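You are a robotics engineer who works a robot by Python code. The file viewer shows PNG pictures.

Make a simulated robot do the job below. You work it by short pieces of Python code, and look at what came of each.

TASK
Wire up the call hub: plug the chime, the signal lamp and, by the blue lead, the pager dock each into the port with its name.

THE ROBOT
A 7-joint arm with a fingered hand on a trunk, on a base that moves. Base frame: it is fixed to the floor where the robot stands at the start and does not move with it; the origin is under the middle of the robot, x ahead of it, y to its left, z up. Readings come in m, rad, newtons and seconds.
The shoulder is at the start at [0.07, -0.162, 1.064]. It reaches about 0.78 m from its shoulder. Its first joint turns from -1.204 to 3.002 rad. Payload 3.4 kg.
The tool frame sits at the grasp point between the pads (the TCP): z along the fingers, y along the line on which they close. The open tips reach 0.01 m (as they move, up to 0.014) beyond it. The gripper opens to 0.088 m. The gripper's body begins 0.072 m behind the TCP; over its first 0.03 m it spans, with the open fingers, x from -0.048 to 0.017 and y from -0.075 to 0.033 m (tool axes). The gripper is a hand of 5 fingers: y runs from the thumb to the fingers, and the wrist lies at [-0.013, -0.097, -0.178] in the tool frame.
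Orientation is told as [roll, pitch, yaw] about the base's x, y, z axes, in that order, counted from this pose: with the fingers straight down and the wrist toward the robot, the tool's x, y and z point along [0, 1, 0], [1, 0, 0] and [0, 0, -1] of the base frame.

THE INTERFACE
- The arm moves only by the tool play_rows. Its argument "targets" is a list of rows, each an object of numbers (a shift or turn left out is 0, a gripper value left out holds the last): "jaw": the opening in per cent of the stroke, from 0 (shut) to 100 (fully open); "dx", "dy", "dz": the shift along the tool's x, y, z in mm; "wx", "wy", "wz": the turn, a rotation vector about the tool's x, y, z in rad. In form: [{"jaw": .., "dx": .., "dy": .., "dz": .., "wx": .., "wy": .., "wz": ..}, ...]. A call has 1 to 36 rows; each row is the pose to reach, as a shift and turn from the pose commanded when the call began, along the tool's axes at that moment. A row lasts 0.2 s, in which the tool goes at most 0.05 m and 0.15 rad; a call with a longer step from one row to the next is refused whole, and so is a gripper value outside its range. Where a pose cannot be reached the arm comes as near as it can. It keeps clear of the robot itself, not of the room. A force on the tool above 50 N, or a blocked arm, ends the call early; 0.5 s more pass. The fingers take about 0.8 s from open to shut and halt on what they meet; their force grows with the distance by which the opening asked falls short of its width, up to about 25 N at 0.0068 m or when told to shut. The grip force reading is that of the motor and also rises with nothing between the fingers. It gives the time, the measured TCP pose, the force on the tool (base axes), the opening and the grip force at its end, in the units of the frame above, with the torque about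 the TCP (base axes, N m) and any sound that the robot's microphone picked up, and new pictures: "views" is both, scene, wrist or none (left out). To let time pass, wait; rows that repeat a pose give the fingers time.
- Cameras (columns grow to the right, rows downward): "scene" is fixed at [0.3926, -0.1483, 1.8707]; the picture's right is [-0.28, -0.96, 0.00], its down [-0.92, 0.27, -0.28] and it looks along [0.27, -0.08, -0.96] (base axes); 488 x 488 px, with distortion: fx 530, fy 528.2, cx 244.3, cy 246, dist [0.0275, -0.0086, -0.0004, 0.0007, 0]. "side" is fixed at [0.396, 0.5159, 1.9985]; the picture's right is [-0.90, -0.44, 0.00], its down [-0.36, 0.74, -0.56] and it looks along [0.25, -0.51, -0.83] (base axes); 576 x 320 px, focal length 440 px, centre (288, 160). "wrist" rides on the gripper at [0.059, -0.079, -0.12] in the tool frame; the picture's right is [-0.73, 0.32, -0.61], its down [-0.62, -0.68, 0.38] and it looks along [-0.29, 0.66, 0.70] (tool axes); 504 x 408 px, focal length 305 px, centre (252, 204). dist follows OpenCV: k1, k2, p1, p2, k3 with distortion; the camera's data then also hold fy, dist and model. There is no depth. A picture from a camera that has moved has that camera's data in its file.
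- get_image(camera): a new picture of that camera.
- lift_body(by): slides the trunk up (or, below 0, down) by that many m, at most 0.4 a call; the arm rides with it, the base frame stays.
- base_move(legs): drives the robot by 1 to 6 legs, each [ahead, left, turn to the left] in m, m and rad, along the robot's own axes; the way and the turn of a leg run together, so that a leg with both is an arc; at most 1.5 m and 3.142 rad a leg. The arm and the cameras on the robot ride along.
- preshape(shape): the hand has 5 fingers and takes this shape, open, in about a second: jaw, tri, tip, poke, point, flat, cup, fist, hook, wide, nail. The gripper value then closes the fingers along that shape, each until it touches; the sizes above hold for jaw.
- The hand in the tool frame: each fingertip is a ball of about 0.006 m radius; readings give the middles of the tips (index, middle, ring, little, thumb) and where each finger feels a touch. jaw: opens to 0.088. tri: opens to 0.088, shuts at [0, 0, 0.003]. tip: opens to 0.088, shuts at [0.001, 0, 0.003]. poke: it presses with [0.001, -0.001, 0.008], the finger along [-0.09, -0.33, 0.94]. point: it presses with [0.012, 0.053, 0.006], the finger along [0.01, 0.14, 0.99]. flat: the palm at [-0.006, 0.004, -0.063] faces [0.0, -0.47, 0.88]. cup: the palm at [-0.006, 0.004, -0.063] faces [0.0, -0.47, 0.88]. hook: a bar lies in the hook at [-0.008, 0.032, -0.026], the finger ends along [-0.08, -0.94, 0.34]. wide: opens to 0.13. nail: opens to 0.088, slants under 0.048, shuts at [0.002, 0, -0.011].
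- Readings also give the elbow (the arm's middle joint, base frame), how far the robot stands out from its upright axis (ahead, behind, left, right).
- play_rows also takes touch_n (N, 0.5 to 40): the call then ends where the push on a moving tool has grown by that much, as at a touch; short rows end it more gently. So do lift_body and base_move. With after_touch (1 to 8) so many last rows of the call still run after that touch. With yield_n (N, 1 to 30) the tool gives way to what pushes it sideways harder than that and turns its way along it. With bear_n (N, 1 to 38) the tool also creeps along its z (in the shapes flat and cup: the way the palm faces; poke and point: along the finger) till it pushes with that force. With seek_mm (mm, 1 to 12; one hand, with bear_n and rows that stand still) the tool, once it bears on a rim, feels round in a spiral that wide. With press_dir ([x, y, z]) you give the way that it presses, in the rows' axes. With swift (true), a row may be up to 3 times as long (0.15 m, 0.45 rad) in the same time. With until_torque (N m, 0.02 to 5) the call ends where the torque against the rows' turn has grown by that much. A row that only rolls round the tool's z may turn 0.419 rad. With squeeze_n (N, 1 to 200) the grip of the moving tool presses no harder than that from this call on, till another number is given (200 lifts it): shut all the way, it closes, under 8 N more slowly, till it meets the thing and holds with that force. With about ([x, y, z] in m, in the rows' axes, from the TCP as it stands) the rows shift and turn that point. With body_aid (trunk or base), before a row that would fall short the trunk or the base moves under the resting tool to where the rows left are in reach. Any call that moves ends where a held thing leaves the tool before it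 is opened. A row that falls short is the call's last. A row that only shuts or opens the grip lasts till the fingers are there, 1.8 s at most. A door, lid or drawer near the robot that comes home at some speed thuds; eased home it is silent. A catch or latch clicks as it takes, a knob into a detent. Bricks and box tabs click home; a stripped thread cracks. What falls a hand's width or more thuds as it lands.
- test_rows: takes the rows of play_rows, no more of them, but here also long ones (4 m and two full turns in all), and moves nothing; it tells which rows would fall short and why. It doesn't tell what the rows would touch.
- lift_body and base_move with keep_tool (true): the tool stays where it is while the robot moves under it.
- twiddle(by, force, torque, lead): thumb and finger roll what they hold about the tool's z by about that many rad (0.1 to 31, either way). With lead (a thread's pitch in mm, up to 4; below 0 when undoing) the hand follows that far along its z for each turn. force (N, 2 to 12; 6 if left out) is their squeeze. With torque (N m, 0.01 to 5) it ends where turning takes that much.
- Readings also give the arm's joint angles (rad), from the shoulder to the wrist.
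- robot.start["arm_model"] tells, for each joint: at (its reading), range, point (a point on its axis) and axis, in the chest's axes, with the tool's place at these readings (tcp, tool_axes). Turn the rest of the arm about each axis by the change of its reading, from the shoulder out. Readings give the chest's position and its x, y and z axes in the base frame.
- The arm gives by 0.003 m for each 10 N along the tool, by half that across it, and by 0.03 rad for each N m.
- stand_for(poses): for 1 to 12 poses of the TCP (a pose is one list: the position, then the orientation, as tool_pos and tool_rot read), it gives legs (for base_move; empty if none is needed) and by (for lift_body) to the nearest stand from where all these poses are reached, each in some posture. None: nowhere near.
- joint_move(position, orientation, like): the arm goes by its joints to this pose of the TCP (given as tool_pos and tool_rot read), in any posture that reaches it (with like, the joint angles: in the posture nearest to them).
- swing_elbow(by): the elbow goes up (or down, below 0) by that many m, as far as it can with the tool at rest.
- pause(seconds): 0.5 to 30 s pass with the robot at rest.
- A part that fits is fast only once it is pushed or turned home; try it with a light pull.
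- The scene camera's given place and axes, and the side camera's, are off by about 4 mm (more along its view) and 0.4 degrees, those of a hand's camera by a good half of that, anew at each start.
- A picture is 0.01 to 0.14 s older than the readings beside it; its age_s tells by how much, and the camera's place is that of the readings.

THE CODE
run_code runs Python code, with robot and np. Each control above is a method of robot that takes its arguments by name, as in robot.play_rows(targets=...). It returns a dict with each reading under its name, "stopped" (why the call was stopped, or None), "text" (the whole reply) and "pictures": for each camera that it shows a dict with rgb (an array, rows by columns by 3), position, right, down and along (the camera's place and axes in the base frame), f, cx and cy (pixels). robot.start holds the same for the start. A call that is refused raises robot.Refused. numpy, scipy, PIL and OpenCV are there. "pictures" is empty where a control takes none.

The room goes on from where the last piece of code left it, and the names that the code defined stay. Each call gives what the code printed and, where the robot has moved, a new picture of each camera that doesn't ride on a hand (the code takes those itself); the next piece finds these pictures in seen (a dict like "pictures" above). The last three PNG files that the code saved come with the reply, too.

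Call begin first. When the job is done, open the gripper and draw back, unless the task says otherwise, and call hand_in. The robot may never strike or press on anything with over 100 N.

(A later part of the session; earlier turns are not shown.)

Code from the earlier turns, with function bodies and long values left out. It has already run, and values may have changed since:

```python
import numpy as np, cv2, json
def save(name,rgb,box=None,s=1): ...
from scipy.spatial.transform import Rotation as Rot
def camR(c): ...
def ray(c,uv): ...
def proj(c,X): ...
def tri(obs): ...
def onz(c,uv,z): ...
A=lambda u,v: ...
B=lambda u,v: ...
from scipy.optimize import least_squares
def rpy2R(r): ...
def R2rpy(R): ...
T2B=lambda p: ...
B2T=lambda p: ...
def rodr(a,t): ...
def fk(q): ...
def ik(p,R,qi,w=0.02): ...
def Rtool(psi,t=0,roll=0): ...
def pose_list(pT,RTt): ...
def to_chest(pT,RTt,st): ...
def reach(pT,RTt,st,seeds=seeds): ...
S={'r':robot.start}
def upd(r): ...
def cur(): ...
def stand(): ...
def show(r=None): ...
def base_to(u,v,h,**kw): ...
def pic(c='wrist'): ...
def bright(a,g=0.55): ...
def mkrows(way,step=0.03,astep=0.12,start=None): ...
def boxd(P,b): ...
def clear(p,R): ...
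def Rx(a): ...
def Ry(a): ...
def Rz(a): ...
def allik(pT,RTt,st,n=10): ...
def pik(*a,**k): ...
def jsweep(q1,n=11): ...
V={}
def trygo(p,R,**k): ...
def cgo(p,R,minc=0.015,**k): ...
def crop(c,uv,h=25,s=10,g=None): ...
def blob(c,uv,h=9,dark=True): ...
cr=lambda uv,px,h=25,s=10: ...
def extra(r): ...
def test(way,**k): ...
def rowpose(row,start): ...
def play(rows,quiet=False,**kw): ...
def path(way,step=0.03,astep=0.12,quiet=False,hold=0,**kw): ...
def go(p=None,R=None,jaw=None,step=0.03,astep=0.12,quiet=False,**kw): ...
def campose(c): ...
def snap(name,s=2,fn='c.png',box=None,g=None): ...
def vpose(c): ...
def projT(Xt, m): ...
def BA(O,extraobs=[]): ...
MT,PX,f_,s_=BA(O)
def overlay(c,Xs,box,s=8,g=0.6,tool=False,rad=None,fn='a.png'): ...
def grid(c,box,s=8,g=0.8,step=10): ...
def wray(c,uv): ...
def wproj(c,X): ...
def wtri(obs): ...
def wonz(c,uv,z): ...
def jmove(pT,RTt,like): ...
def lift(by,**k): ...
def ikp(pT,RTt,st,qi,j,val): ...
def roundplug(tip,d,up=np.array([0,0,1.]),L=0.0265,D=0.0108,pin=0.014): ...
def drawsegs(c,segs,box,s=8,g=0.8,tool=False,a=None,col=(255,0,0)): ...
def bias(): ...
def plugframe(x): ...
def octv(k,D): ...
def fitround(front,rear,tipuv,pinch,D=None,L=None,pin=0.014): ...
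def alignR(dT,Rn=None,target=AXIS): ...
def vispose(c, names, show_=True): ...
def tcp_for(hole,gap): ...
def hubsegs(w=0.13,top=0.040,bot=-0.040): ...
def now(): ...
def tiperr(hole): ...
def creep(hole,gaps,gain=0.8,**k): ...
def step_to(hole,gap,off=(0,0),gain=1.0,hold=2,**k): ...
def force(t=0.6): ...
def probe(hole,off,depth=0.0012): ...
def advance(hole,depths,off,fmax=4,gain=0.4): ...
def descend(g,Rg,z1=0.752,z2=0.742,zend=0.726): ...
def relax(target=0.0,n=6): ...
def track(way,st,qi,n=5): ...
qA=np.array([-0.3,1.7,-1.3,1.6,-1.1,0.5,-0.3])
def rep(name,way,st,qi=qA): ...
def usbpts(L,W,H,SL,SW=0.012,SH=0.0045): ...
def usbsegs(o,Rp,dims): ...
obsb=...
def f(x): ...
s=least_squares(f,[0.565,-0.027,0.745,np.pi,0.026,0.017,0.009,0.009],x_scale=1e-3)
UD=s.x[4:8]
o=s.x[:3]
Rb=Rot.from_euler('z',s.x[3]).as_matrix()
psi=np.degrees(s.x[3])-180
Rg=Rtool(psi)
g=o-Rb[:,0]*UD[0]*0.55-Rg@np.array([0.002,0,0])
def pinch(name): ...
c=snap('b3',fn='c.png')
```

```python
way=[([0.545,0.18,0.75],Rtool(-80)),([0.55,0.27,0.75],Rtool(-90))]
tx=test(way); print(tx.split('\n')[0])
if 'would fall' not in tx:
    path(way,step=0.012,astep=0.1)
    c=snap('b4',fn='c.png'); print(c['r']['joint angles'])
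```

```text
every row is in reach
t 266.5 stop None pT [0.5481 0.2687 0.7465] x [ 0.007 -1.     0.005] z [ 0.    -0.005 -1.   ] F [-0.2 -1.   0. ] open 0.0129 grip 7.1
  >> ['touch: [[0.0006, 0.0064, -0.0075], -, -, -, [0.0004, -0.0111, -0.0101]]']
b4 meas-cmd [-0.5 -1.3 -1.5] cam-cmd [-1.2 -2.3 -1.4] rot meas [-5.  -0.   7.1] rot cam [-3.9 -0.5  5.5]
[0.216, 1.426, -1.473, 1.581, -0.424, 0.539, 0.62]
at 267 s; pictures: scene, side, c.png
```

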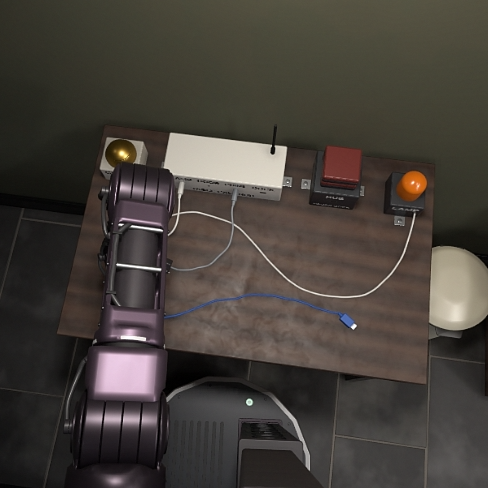

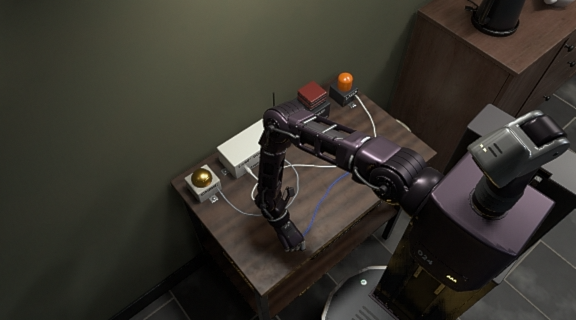

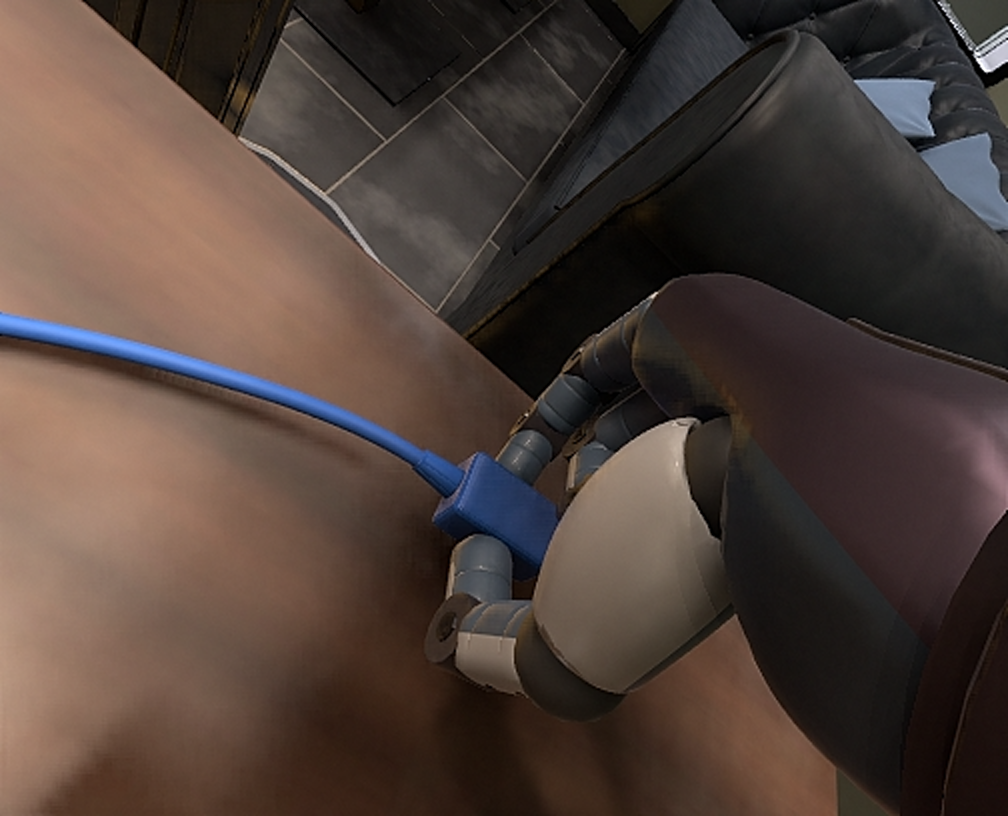

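```python
for z in (1.15,1.25):
  for ps in (15,35): 
    q,e,m=ik(*to_chest([0.625,0.22,0.735],Rtool(ps),stand()[:3]+(z,)),qA,w=0.05); print(z,ps,q.round(2),round(e,3),round(m,2))
way=[([0.59,0.265,0.75],Rtool(-125)),([0.625,0.225,0.75],Rtool(-165))]
tx=test(way); print(tx.split('\n')[0])
if 'would fall' not in tx:
    path(way,step=0.012,astep=0.1)
    c=snap('b5',fn='c.png'); print(c['r']['joint angles'])
```

```text
1.15 15 [-0.15  1.6  -0.93  2.   -1.83  1.2   0.34] 0.002 0.21
1.15 35 [-0.09  1.59 -1.03  2.1  -2.11  1.28  0.26] 0.003 0.13
1.25 15 [ 0.46  1.31 -1.67  1.64 -1.86  1.06  0.3 ] 0.001 0.35
1.25 35 [ 0.48  1.3  -1.75  1.75 -2.15  1.12  0.27] 0.001 0.29
every row is in reach
t 270.2 stop None pT [0.6234 0.2234 0.7481] x [-0.964 -0.266  0.004] z [-0.004 -0.002 -1.   ] F [-0.7  0.   0.6] open 0.013 grip 7.4
  >> ['touch: [[0.0006, 0.0072, -0.0092], -, -, -, [0.001, -0.0109, -0.0094]]']
b5 meas-cmd [-1.8 -1.5 -2. ] cam-cmd [ 0.  -2.8 -1.6] rot meas [-2.   3.6  8. ] rot cam [-1.4  3.1  8. ]
[-0.428, 1.454, -1.264, 1.611, 1.539, 0.749, -0.248]
at 271 s; pictures: scene, side, c.png
```

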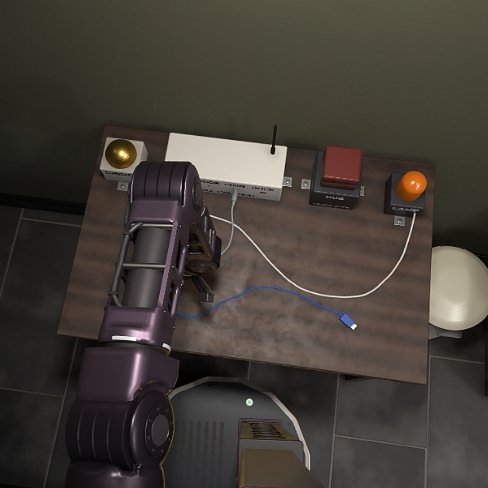

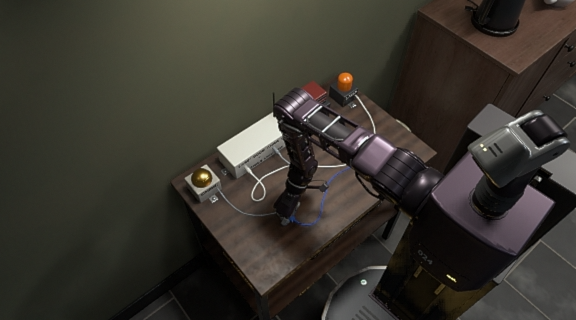

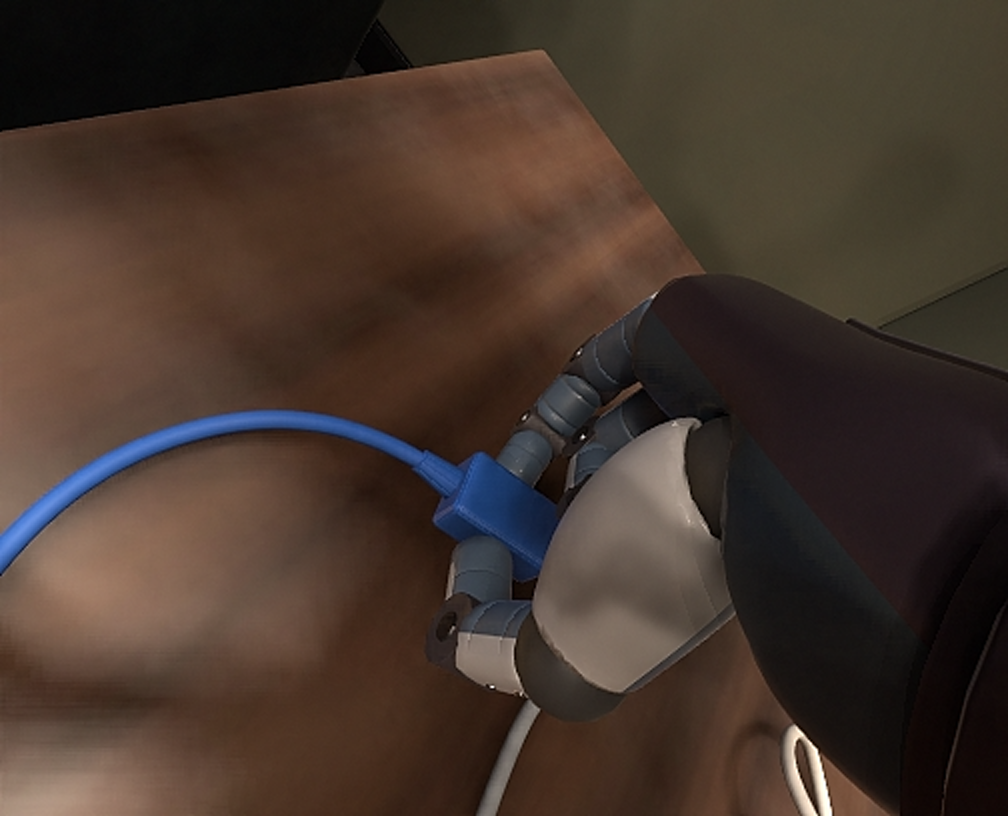

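```python
path([([0.62,0.20,0.748],Rtool(-175))],step=0.012,astep=0.1)
go([0.62,0.20,0.730],step=0.002,touch_n=2.0)
play([dict(jaw=34)]*3)
go(S['cmd'][0]+[0,0,0.05],step=0.01)
c=snap('b6',fn='a.png')
way=[([0.62,0.20,0.83],Rtool(-90)),([0.60,0.19,0.82],Rtool(10))]
tx=test(way); print(tx.split('\n')[0])
if 'would fall' not in tx:
    path(way,step=0.02,astep=0.14)
    c=snap('b7',fn='c.png'); print(c['r']['joint angles'])
```

```text
t 271.7 stop None pT [0.6204 0.1999 0.7455] x [-0.995 -0.097 -0.002] z [ 0.003 -0.007 -1.   ] F [ 0.1  0.3 -0.3] open 0.0129 grip 6.8
  >> ['touch: [[0.0005, 0.0083, -0.0081], -, -, -, [-0.0011, -0.0101, -0.01]]']
t 273.6 stop stopped in row 7: the force on the tool changed by as much as was asked; the commanded pose now lies on the row's line, as far along as the tool got pT [0.6202 0.1981 0.7362] x [-0.995 -0.097 -0.002] z [ 0.003 -0.007 -1.   ] F [ 0.6  0.1 -0.1] open 0.0131 grip 7.3
  >> ['touch: [[0.0015, 0.0076, -0.0095], -, -, -, [0.001, -0.0111, -0.0107]]', "stopped in row 7: the force on the tool changed by as much as was asked; the commanded pose now lies on the row's line, as far along as the tool got"]
t 275.1 stop None pT [0.6202 0.198  0.7365] x [-0.995 -0.097 -0.002] z [ 0.003 -0.007 -1.   ] F [ 0.8 -0.2  0.5] open 0.0306 grip 0.1
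  >> ['mean force: [0.05, 0.02, 0.39]', 'touch: [[0.0042, 0.0198, -0.0037], -, -, -, -]']
t 276.5 stop None pT [0.6208 0.1979 0.7864] x [-0.995 -0.097 -0.002] z [ 0.003 -0.007 -1.   ] F [0.2 0.1 0.3] open 0.0299 grip 0.0
b6 meas-cmd [0.8 0.  0. ] cam-cmd [ 0.1 -0.1  0.1] rot meas [0. 0. 0.] rot cam [ 0.7  0.6 -0.2]
would fall short: row 28 (row 28: joint 5, 6 at its end (1 is at the shoulder); short by 0.001 m and 1.798 rad; another posture of the arm reaches the last pose; with body_aid the robot looks for a place from which the rows are in reach)
at 277 s; pictures: scene, side, a.png
```

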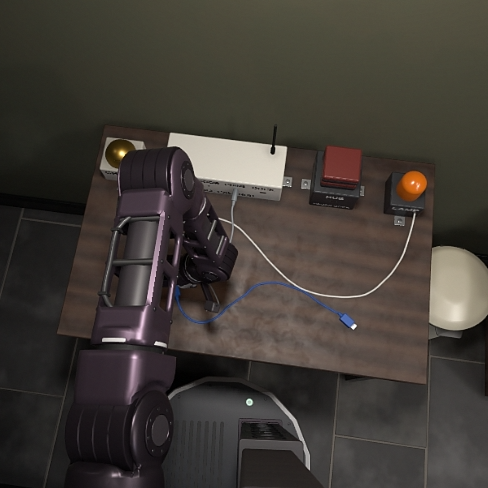

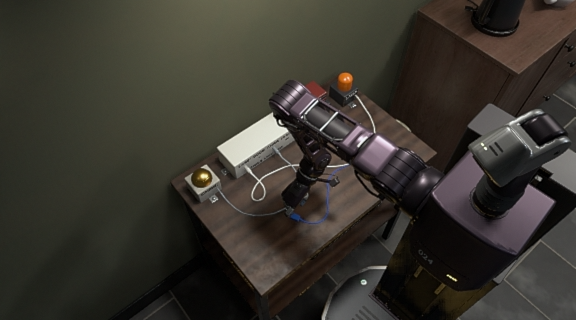

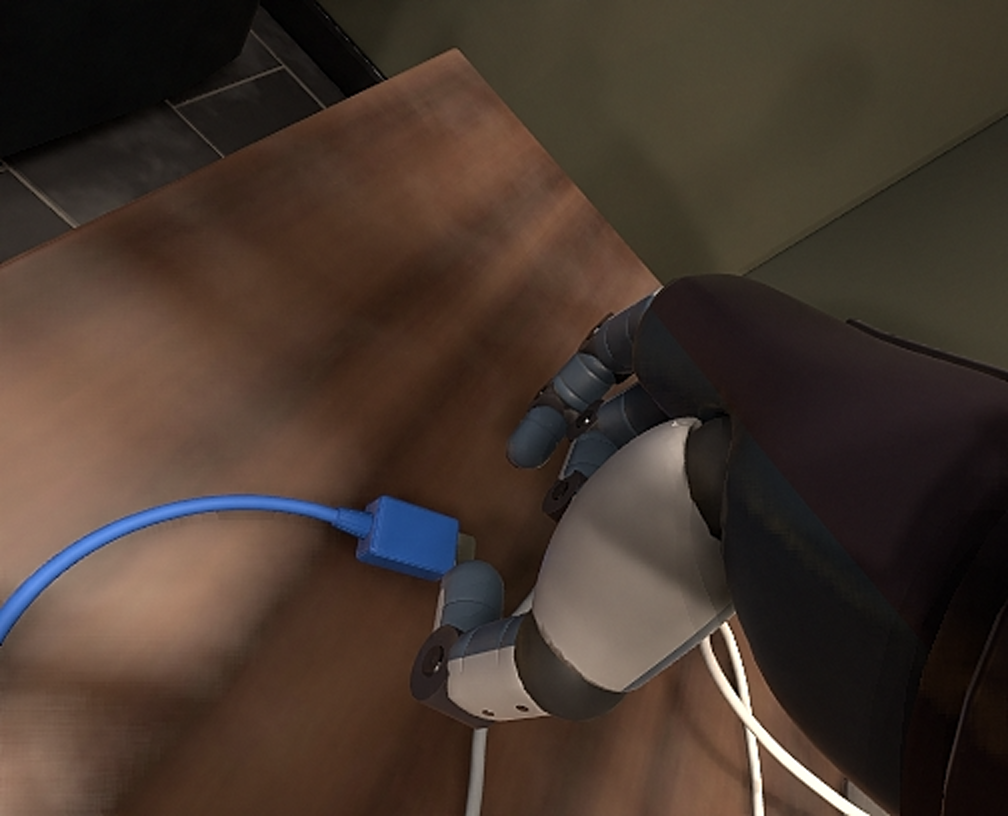

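```python
ok=cgo([0.62,0.20,0.82],Rtool(-90),astep=0.14) and cgo([0.60,0.195,0.80],Rtool(22),astep=0.14)
if ok:
    ok=cgo([0.60,0.195,0.775],Rtool(22))
    c=snap('b7',fn='c.png'); print(c['r']['joint angles'])
    save('a.png',grid(c,(130,190,250,290),10,0.6))
```

```text
t 279.6 stop None pT [0.6213 0.2004 0.8197] x [ 0.002 -1.    -0.007] z [-0.004  0.007 -1.   ] F [-0.4  1.2  0.7] open 0.0299 grip 0.0
t 282.9 stop None pT [0.6001 0.1964 0.8005] x [0.929 0.369 0.   ] z [-0.001  0.002 -1.   ] F [-0.1 -0.5  0.2] open 0.0299 grip 0.0
t 283.6 stop None pT [0.5996 0.1956 0.7729] x [ 0.929  0.37  -0.003] z [-0.005  0.004 -1.   ] F [-0.3 -0.3 -0.1] open 0.0299 grip 0.1
b7 meas-cmd [-0.5  0.9 -1.8] cam-cmd [ 0.9 -0.  -1.7] rot meas [ 5.2  3.2 -4.5] rot cam [ 2.5  3.6 -2.8]
[-0.356, 1.367, -0.771, 1.941, -2.112, 1.288, 0.365]
at 284 s; pictures: scene, side, c.png, a.png
```

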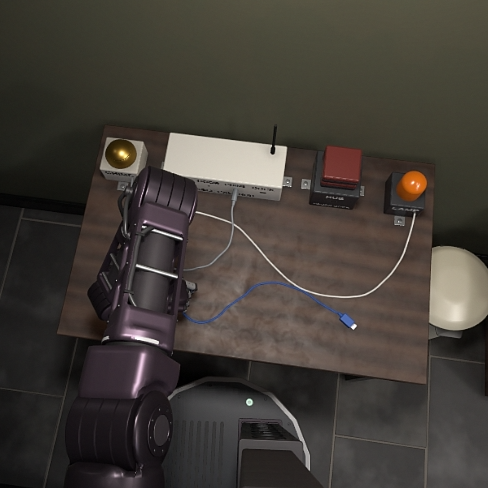

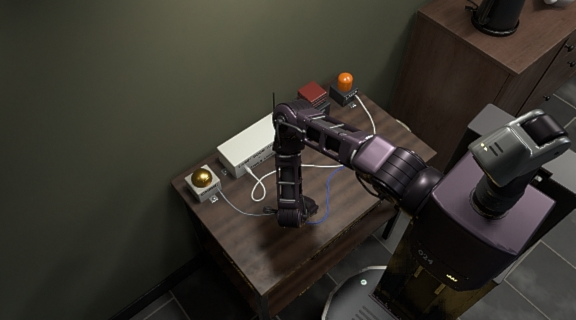

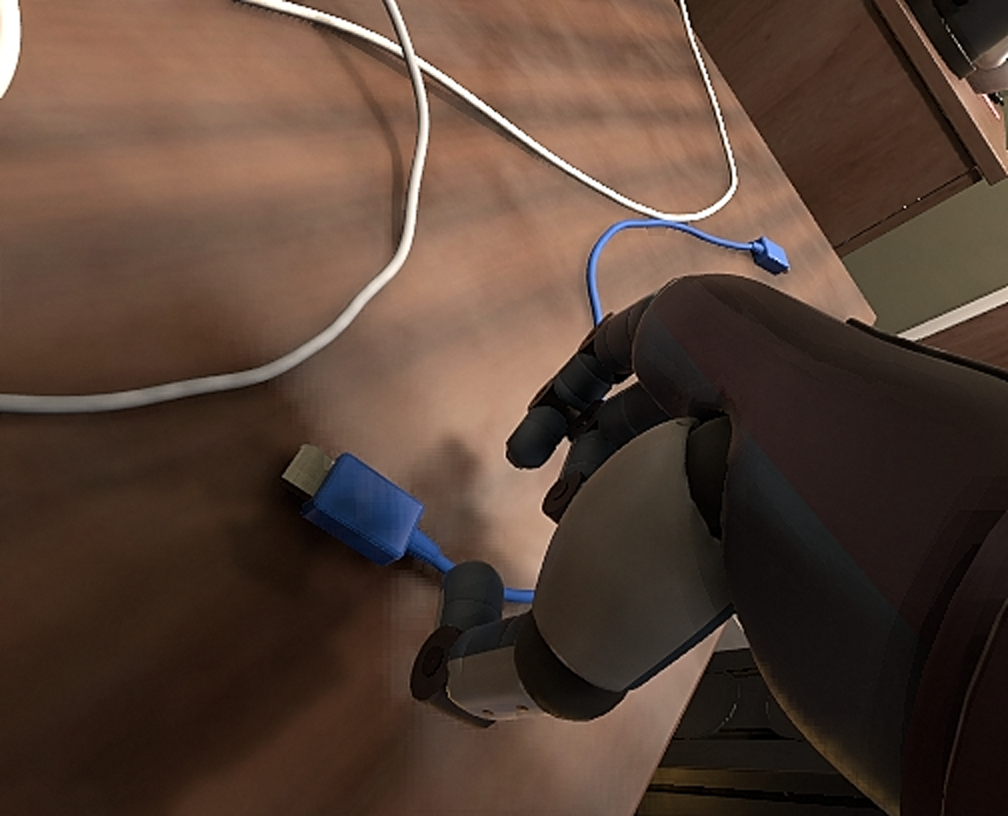

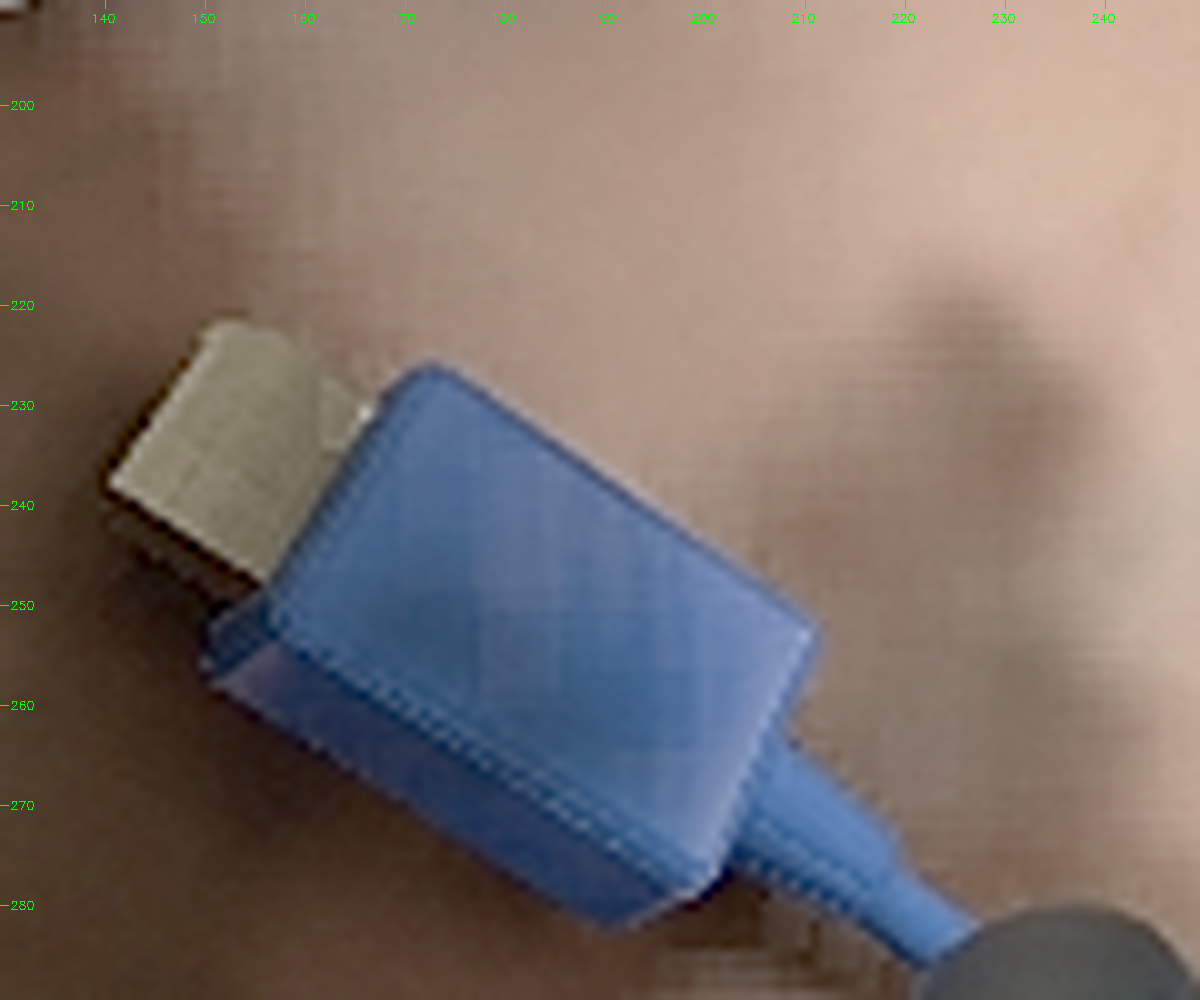

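```python
def fit_table(c,pts_,psi0):
    def f(x):
        o=np.r_[x[:2],0.7452];Rp=Rot.from_euler('z',x[2]).as_matrix(); P=usbpts(*UD)
        return np.concatenate([(wproj(c,o+Rp@P[k])-uv) for k,uv in pts_.items()])
    s=least_squares(f,np.r_[vpose(c)[0][:2],np.radians(psi0)],x_scale=1e-3); print(s.x[:2],np.degrees(s.x[2]),s.fun.round(1))
    return np.r_[s.x[:2],0.7452],np.degrees(s.x[2])
o,psi=fit_table(V['b7'],{'FRT':(172.7,224.8),'FLT':(156.2,252),'RRT':(212.3,251.8),'RLT':(199.5,279.3),'FLB':(149,256.5),'RLB':(190.5,283),'SLT':(140.3,238),'SRT':(151.3,221)},22)
Rg=Rtool(psi)@Rx(-2.5); g=o-Rz(psi)[:,0]*0.0175-Rtool(psi)@np.array([0.0015,-0.001,0]); print(g)
print(test([([g[0],g[1],0.733],Rg)]).split('\n')[0])
go([g[0],g[1],0.768],Rg)
r=descend(g,Rg)
pinch('b8')
```

```text
[0.6315 0.2107] 24.88857353927305 [-1.2  0.4 -0.2 -0.7 -1.1  0.3 -0.3 -0.7 -0.5  0.  -0.2 -0.6  1.   1.4  2.   0.1]
[0.6147 0.2018 0.7452]
every row is in reach
t 284.7 stop None pT [0.6142 0.2037 0.7664] x [ 0.911  0.413 -0.008] z [ 0.009 -0.04  -0.999] F [-0.6  0.4 -0.5] open 0.0299 grip 0.0
t 285.5 stop None pT [0.6145 0.2021 0.7503] x [ 0.911  0.413 -0.008] z [ 0.008 -0.038 -0.999] F [-0.7  0.1 -0.7] open 0.0299 grip 0.0
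[-0.0005  0.     -0.0012]
t 286.6 stop None pT [0.6129 0.2027 0.7413] x [ 0.91   0.414 -0.005] z [ 0.011 -0.037 -0.999] F [ 0.  -0.8 -0.4] open 0.0299 grip 0.0
[-0.0018 -0.0001 -0.0003] [-0.0013 -0.0001 -0.0035]
t 288.2 stop stopped in row 6: the force on the tool changed by as much as was asked; the commanded pose now lies on the row's line, as far along as the tool got pT [0.615  0.2038 0.7365] x [ 0.91   0.414 -0.005] z [ 0.011 -0.037 -0.999] F [ 0.3 -1.   0.3] open 0.03 grip 0.2
  >> ["stopped in row 6: the force on the tool changed by as much as was asked; the commanded pose now lies on the row's line, as far along as the tool got"]
b8a meas-cmd [-0.5 -1.2  0. ] cam-cmd [ 1.  -2.4  0.3] rot meas [0. 0. 0.] rot cam [-1.3  1.9  1.5]
['mean force: [-0.32, 0.23, 0.46]', 'touch: [-, -, -, -, [0.0001, -0.0219, -0.0051]]'] [ 0.0006  0.0002 -0.0085] [-0.187, 1.251, -0.913, 1.74, -2.135, 1.319, 0.236]
t 289.9 stop None pT [0.6137 0.2024 0.7357] x [ 0.91   0.415 -0.005] z [ 0.011 -0.036 -0.999] F [-0.8  0.2  3.1] open 0.0304 grip 0.1
  >> ['mean force: [-0.15, 0.42, 2.03]', 'touch: [-, -, -, -, [0.0007, -0.0223, -0.0063]]']
t 291.7 stop None pT [0.6144 0.2037 0.7356] x [ 0.91   0.415 -0.005] z [ 0.011 -0.036 -0.999] F [-1.3  1.9  3.5] open 0.0144 grip 5.0
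  >> ['mean force: [-0.04, 0.81, 2.6]', 'touch: [[0.0008, 0.0068, -0.0088], -, -, -, [0.001, -0.0115, -0.0095]]']
[[0.0033, 0.0106, -0.0113], [-0.007, -0.0028, -0.0465], [-0.0215, -0.0063, -0.0521], [-0.0307, -0.0059, -0.0573], [0.0017, -0.0152, -0.0114]]
t 292.5 stop None pT [0.6143 0.2032 0.7474] x [ 0.91   0.415 -0.005] z [ 0.011 -0.037 -0.999] F [-0.1 -0.3  0.8] open 0.0136 grip 5.4
  >> ['touch: [[0.0014, 0.0068, -0.009], -, -, -, [0.0018, -0.0106, -0.0104]]']
t 293.0 stop None pT [0.6144 0.2033 0.7472] x [ 0.91   0.415 -0.005] z [ 0.011 -0.037 -0.999] F [ 1.1  0.4 -0.5] open 0.0131 grip 7.4
  >> ['mean force: [-0.1, 0.26, 0.32]', 'touch: [[0.0007, 0.0067, -0.0084], -, -, -, [-0.0005, -0.0106, -0.0107]]']
b8b meas-cmd [-0.1 -0.4 -0.4] cam-cmd [-0.2 -0.9 -2.1] rot meas [-0.9 -0.4 -0. ] rot cam [-3.3  1.6  0.2]
['mean force: [-0.27, 0.24, -0.06]', 'touch: [[0.0008, 0.0075, -0.0079], -, -, -, [0.0014, -0.0112, -0.0102]]'] [[0.003, 0.011, -0.0102], [-0.0066, -0.0022, -0.0494], [-0.0224, -0.0033, -0.0545], [-0.0307, -0.005, -0.0592], [0.0017, -0.0152, -0.0114]]
at 294 s; pictures: scene, side, b.png
```

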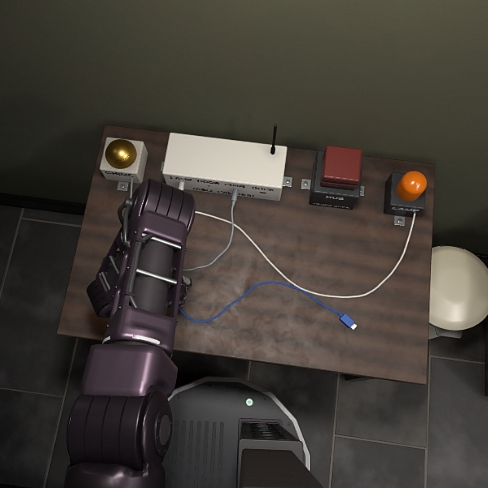

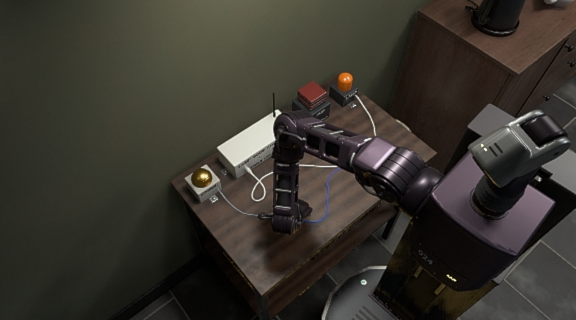

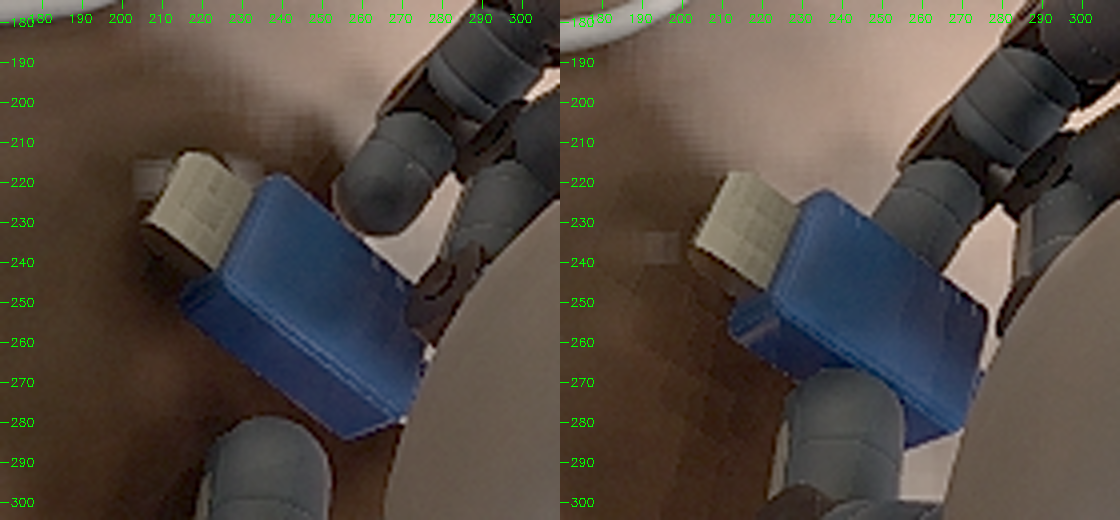

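```python
Ri=Rtool(-3,0)@Rx(-2.5); tipT=np.array([0.028,-0.003,-0.009])
way=[([0.63,0.19,0.79],Rtool(15)@Rx(-2.5)),([0.68,0.045,0.79],Ri)]
tx=test(way); print(tx.split('\n')[0])
if 'would fall' not in tx:
    path(way,step=0.012)
    lift(-0.10,keep_tool=True); print(stand(),S['r']['joint angles'])
    go(tcp_for(PX['p4'],0.068),Ri,step=0.012)
    c=snap('m0',fn='c.png'); pv,Rv=vispose(c,['p4']); VC=pv-vpose(c)[0]; print(c['r']['joint angles'],extra(c['r']))
    save('a.png',grid(c,(190,205,290,295),11,0.5))
```

```text
every row is in reach
t 297.4 stop None pT [0.6814 0.0443 0.7897] x [ 0.999 -0.048 -0.003] z [-0.005 -0.043 -0.999] F [-0.2 -0.2  0.4] open 0.013 grip 7.1
  >> ['touch: [[0.0012, 0.0071, -0.0093], -, -, -, [0.0006, -0.0117, -0.0104]]']
t 299.4 stop None pT [0.6813 0.0447 0.79  ] x [ 0.999 -0.048 -0.001] z [-0.003 -0.043 -0.999] F [0.3 0.5 0.1] open 0.013 grip 6.7
['touch: [[0.0008, 0.0066, -0.0076], -, -, -, [-0.0004, -0.0111, -0.0092]]']
(np.float64(0.21300895073852405), np.float64(0.0725359697341467), np.float64(95.20513283232674), np.float64(1.1494)) [-0.581, 1.92, -1.311, 1.998, -1.475, 0.339, 0.133]
t 301.2 stop None pT [0.7551 0.0394 0.7712] x [ 0.999 -0.05  -0.005] z [-0.007 -0.043 -0.999] F [ 0.1 -0.5  0.1] open 0.013 grip 6.6
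  >> ['touch: [[0.0003, 0.0071, -0.0077], -, -, -, [0.0003, -0.0103, -0.0096]]']
m0 meas-cmd [-0.  -0.5 -1.4] cam-cmd [ 1.4 -0.3 -0.8] rot meas [0.8 3.  4.7] rot cam [0.9 2.  3.5]
[('p4', array([ 0.4, -0.2]))] corr [-0.  -0.1  0.1  0.  -0.  -0. ] cost 0.0
[-0.382, 1.803, -1.459, 1.637, -1.014, 0.483, -0.438] ['mean force: [-0.1, -0.06, 0.07]', 'touch: [[0.0006, 0.0075, -0.0079], -, -, -, [0.0, -0.0118, -0.0103]]']
at 302 s; pictures: scene, side, c.png, a.png
```

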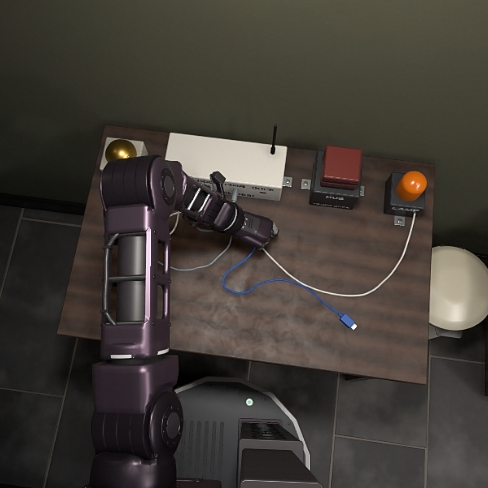

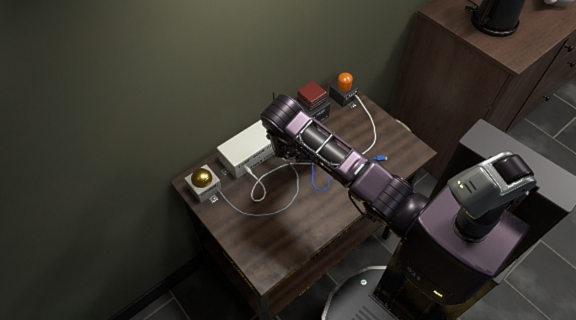

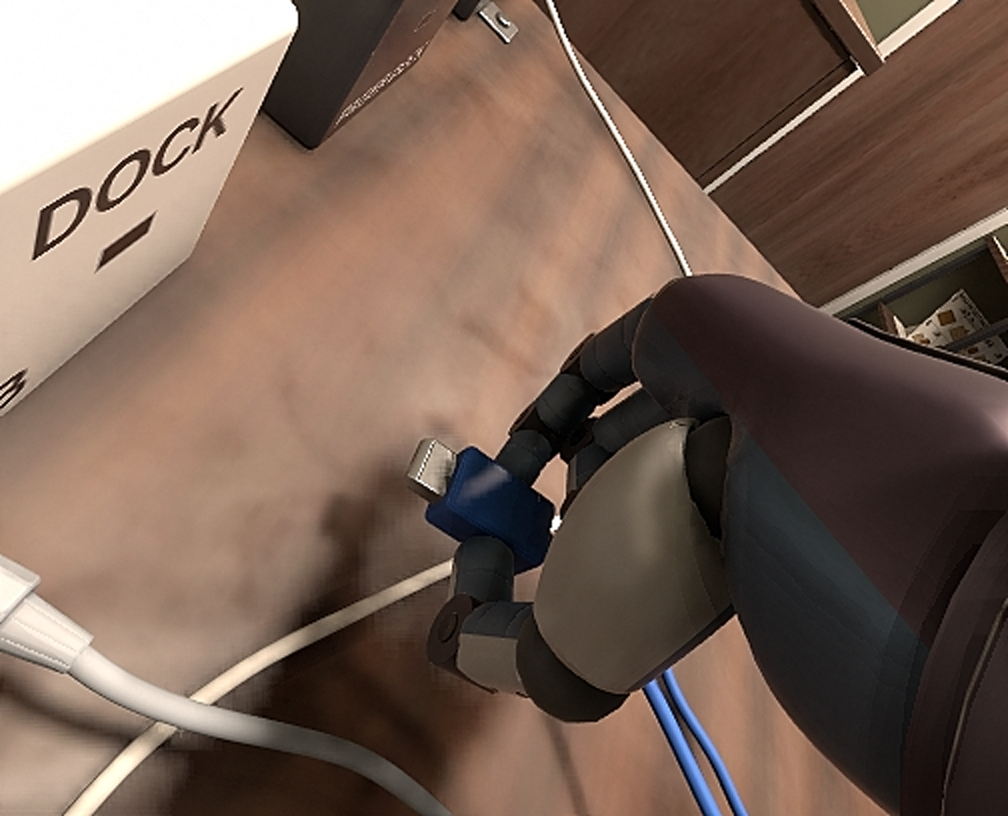

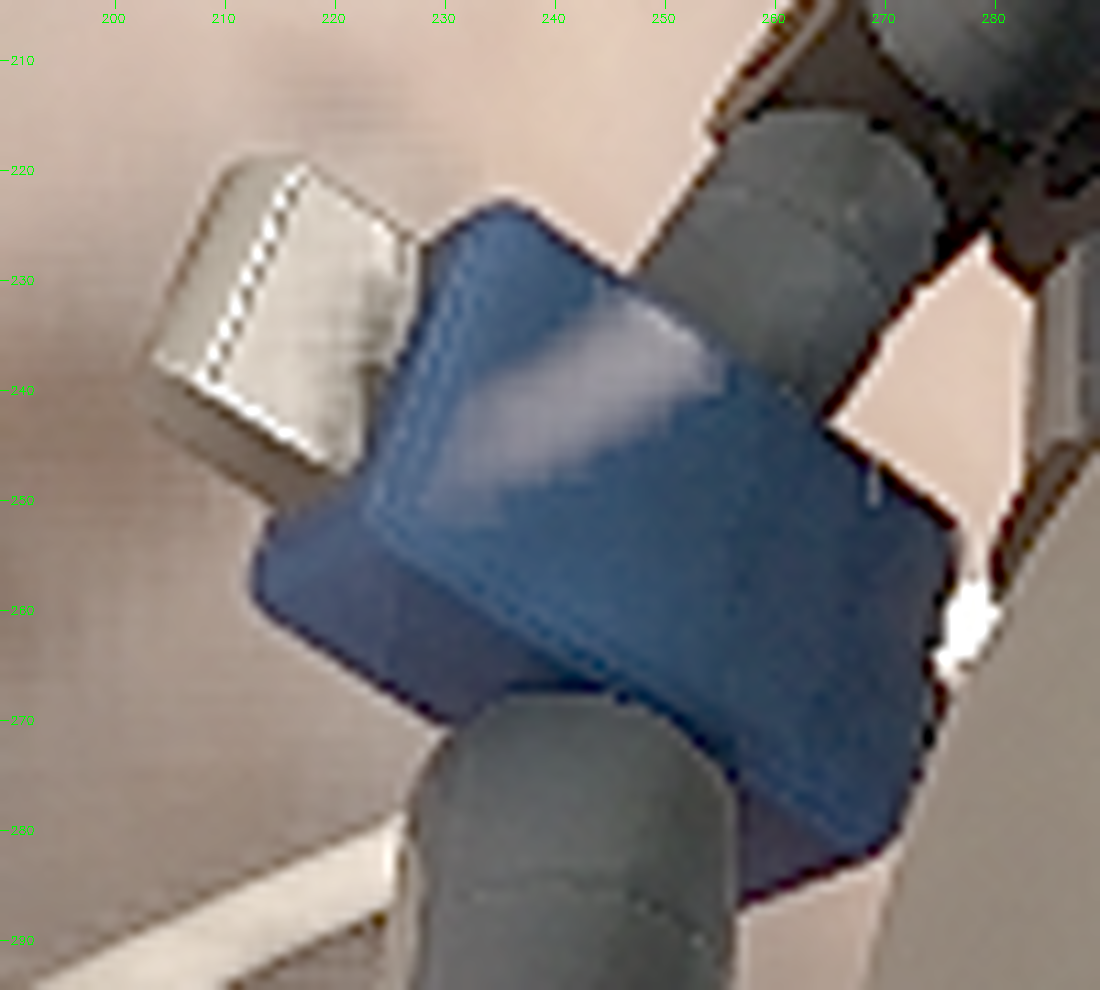

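```python
from scipy.ndimage import map_coordinates, gaussian_filter
from scipy.spatial import ConvexHull
SPH=np.array([[np.cos(a)*np.cos(b),np.sin(a)*np.cos(b),np.sin(b)] for a in np.radians([0,30,60,90]) for b in np.radians([0,30,60,90])])
def rbox(L,W,H,r):
    out=[]
    for sx in (1,-1):
        for sy in (1,-1):
            for sz in (1,-1):
                s_=np.array([sx,sy,sz]); out.append(np.array([-L/2,0,0])+s_*(np.array([L/2,W/2,H/2])-r)+SPH*s_*r)
    return np.vstack(out)
def hulleq(uv): return ConvexHull(uv)
def sdist(uv,E): eq=hulleq(uv).equations; return (E@eq[:,:2].T+eq[:,2]).max(1)
def edges(c,uv,masks,rng_=2.5):
    h=hulleq(uv); Pv=uv[h.vertices]; img=c['rgb'].astype(float)**0.7
    E=[]
    for a,b in zip(Pv,np.roll(Pv,-1,0)):
        l=np.linalg.norm(b-a)
        if l<4: continue
        t=(b-a)/l; n=np.array([t[1],-t[0]])
        for s_ in np.arange(1,l-0.5,1.5):
            p=a+t*s_
            if any(m(p) for m in masks): continue
            ds=np.arange(-rng_-0.5,rng_+0.51,0.1); prof=0
            for k in (-0.7,0,0.7):
                q=p+t*k+ds[:,None]*n; prof=prof+np.stack([map_coordinates(img[:,:,ch],[q[:,1],q[:,0]],order=1) for ch in range(3)],1)
            gr=np.linalg.norm(prof[10:]-prof[:-10],axis=1)/3; i=gr.argmax()
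            if i in (0,len(gr)-1) or gr[i]<2.0: continue
            w_=np.clip(gr-0.7*gr[i],0,None)*(np.abs(np.arange(len(gr))-i)<9); E.append(p+n*(w_*ds[5:-5]).sum()/w_.sum())
    return np.array(E)
FLIP=np.diag([1,-1,-1.])
def bodyuv(o,Rp,dm): return projT(o+rbox(*dm)@Rp.T,MT)
def near(o,Rp,segA,segB,rad):
    a,b=projT(o+Rp@np.array(segA),MT),projT(o+Rp@np.array(segB),MT)
    def m(p): t=np.clip((p-a)@(b-a)/((b-a)@(b-a)),0,1); return np.linalg.norm(p-a-t*(b-a))<rad
    return m
def stdmasks(o,Rp):
    return [near(o,Rp,[0.002,0.005,0],[0.002,-0.005,0],7.5),near(o,Rp,[-0.027,0,0],[-0.035,0,0],9)]
def totool(c,o,Rp): p,R=vpose(c); return R.T@(o-p),R.T@Rp
def showfit(c,o,Rp,dm,E,box,s=10,g=0.55):
    a=grid(c,box,s,g); uv=bodyuv(o,Rp,dm); Pv=uv[hulleq(uv).vertices]
    cv2.polylines(a,[np.round((Pv-box[:2]+.5)*s-.5).astype(np.int32)],True,(255,0,0),1,cv2.LINE_AA)
    for e in E: cv2.circle(a,tuple(int(t) for t in np.round((e-box[:2]+.5)*s-.5)),2,(0,255,0),-1)
    return drawsegs(c,usbsegs(o,Rp,(dm[0],dm[1],dm[2],0.0095))[12:],box,s,tool=True,a=a,col=(255,255,0))
cal={'b7':[0.6315,0.2107,np.radians(24.9)],'b8a':[0.6315,0.2107,np.radians(24.9)],'b1':[0.5637,-0.0291,3.2954],'b0':[0.5637,-0.0291,3.2954]}
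dm=np.array([0.027,0.0175,0.0102,0.0012]); X=np.r_[dm,np.ravel(list(cal.values()))]
handmask=lambda p: p[0]>272-(p[1]-268)*0.3
def poseof(X,i,v): return totool(V[v],np.r_[X[4+3*i:6+3*i],0.7403+X[2]/2],Rot.from_euler('z',X[6+3*i]).as_matrix())
for it in range(3):
    EE=[]
    for i,v in enumerate(cal):
        o,Rp=poseof(X,i,v); EE.append(edges(V[v],bodyuv(o,Rp,X[:4]),stdmasks(o,Rp)+[handmask]))
    f=lambda X: np.concatenate([sdist(bodyuv(*poseof(X,i,v),X[:4]),EE[i]) for i,v in enumerate(cal)]+[[(X[3]-0.0012)/0.0005]])
    s=least_squares(f,X,x_scale=np.r_[[1e-3]*4,[1e-3,1e-3,.03]*4],loss='soft_l1',f_scale=0.3,max_nfev=20); X=s.x
    print(X[:4]*1000,X[4:],np.median(np.abs(s.fun)))
DM=X[:4].copy()
save('a.png',np.hstack([showfit(V['b7'],*poseof(X,0,'b7'),DM,EE[0],(135,210,225,295),7),showfit(V['b8a'],*poseof(X,1,'b8a'),DM,EE[1],(195,205,285,290),7)]))
```

```text
[26.5549 16.783   9.9994  0.0027] [ 0.6315  0.2104  0.4153  0.6308  0.209   0.4107  0.5638 -0.0282  3.3085  0.5643 -0.0289  3.299 ] 0.2351866419496389
[26.5794 16.2207 11.2621  0.0011] [ 0.6314  0.2108  0.419   0.6307  0.2091  0.4092  0.5638 -0.028   3.3146  0.5644 -0.0286  3.2964] 0.27918182241431566
[26.6963 16.1636 11.3771  0.0001] [ 0.6314  0.2108  0.4198  0.6309  0.2092  0.4059  0.5637 -0.028   3.3145  0.5643 -0.0286  3.2959] 0.26020527631995094
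at 302 s; pictures: a.png
```

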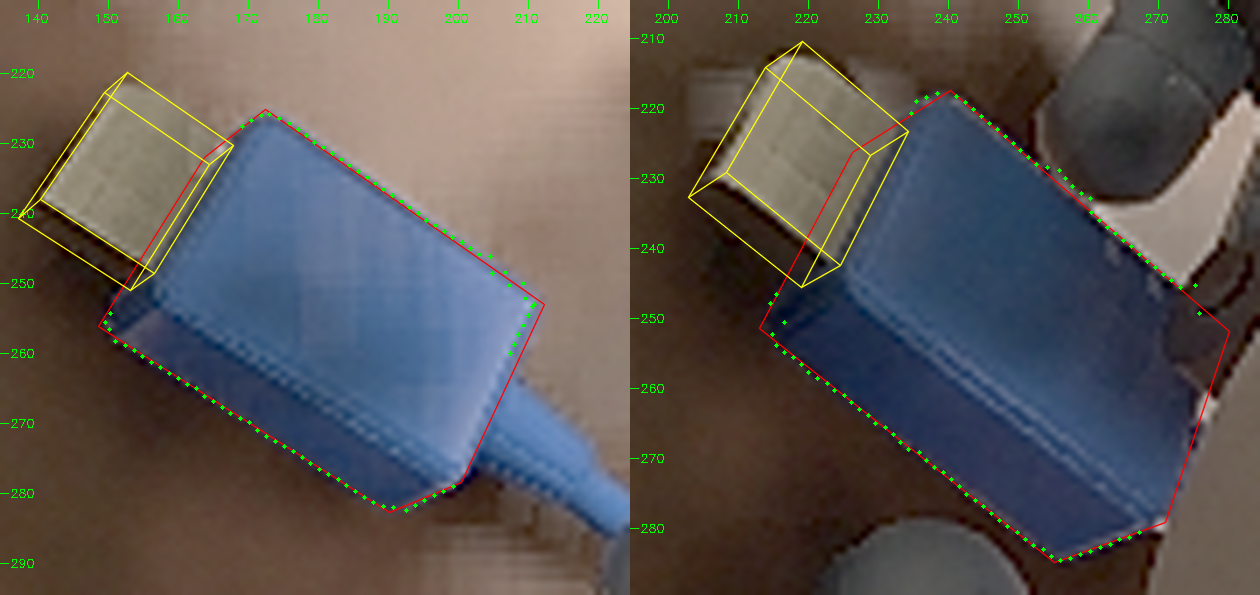

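```python
X[3]=0.0012; X[0]=0.027; X[1]=0.0173; X[2]=0.0108
for it in range(3):
    EE=[]
    for i,v in enumerate(cal):
        o,Rp=poseof(X,i,v); EE.append(edges(V[v],bodyuv(o,Rp,X[:4]),stdmasks(o,Rp)+[handmask]))
    f=lambda X: np.concatenate([sdist(bodyuv(*poseof(X,i,v),np.r_[X[:3],0.0012]),EE[i]) for i,v in enumerate(cal)])
    s=least_squares(f,X,x_scale=np.r_[[1e-3]*4,[1e-3,1e-3,.03]*4],loss='soft_l1',f_scale=0.3,max_nfev=20); X=s.x; X[3]=0.0012
    print(X[:4]*1000,X[4:],np.median(np.abs(s.fun)))
DM=X[:4].copy()
def ypr2(x): return np.array(x[:3]),FLIP@Rot.from_euler('ZYX',x[3:6]).as_matrix()
thumbmask=lambda p: (p[0]>228 and p[0]<258 and p[1]>265)
def fithand(c,x0,ymid=-0.0018,extra_pts={},prior_sd=0.001):
    x=np.array(x0,float)
    for it in range(4):
        o,Rp=ypr2(x); E=edges(c,bodyuv(o,Rp,DM),stdmasks(o,Rp)+[lambda p: p[0]>275-(p[1]-268)*0.3 and p[1]>257,thumbmask],rng_=3.5 if it==0 else 2.0)
        def f(x):
            o,Rp=ypr2(x); res=[sdist(bodyuv(o,Rp,DM),E)/0.5]
            pm=o+Rp[:,0]*(0.001-o[0])/Rp[0,0]; res.append([(pm[1]-ymid)/prior_sd])
            P=usbpts(*DM[:3],0.0095)
            for k,uv in extra_pts.items(): res.append((projT(o+Rp@P[k],MT)-uv)/0.7)
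            return np.concatenate(res)
        s=least_squares(f,x,x_scale=[1e-3]*3+[.03]*3,loss='soft_l1',f_scale=1,max_nfev=20); x=s.x
    o,Rp=ypr2(x); sd=np.sqrt(np.diag(np.linalg.inv(s.jac.T@s.jac)))
    print('front',o,'ypr',np.degrees(x[3:]).round(1),'sd',(sd[:3]*1000).round(1),np.degrees(sd[3:]).round(1),'tip',o+Rp[:,0]*0.0095,'pinch',o+Rp[:,0]*(0.001-o[0])/Rp[0,0],'med',np.median(np.abs(s.fun))*0.5)
    return x,E
def initcorners(pts_):
    P=usbpts(*DM[:3],0.0095)
    def f(x):
        o,Rp=ypr2(x); return np.concatenate([projT(o+Rp@P[k],MT)-uv for k,uv in pts_.items()]+[[(o[2]+0.009)/0.002]])
    s=least_squares(f,[0.018,-0.003,-0.009,0,0,0],x_scale=[1e-3]*3+[.03]*3); print(s.x[:3],np.degrees(s.x[3:]),s.fun.round(1)); return s.x
x0=initcorners({'FRT':(235.8,221.5),'FLT':(223,252),'RRT':(277.8,252.8),'RLT':(270,281.5),'FLB':(211.3,258)})
xh,E=fithand(V['m0'],x0)
save('a.png',showfit(V['m0'],*ypr2(xh),DM,E,(190,205,290,295),11))
```

```text
[27.4003 16.4546 12.4457  1.2   ] [ 0.6317  0.2113  0.4198  0.6311  0.2097  0.4057  0.5633 -0.0278  3.3167  0.564  -0.0285  3.3029] 0.2832959364970975
[27.4322 16.4197 12.533   1.2   ] [ 0.6318  0.2113  0.4177  0.6311  0.2098  0.4068  0.5633 -0.0279  3.3176  0.5639 -0.0284  3.2992] 0.275558569331281
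[27.4318 16.4476 12.5044  1.2   ] [ 0.6318  0.2113  0.4182  0.6311  0.2098  0.4068  0.5633 -0.0279  3.3176  0.5639 -0.0284  3.2989] 0.2732977776900327
[ 0.0165 -0.0012 -0.0061] [ 4.7222 -0.2561 -2.6816] [ 0.3  0.3  0.8 -0.3  0.8 -0.8  0.1  0.5 -1.8  0.   1.4]
front [ 0.0179 -0.0039 -0.0102] ypr [ 4.7 -1.   9.2] sd [0.2 0.4 0.6] [0.6 0.9 1.5] tip [ 0.0274 -0.0047 -0.0104] pinch [ 0.001  -0.0025 -0.0099] med 0.15175771640598157
at 302 s; pictures: a.png
```

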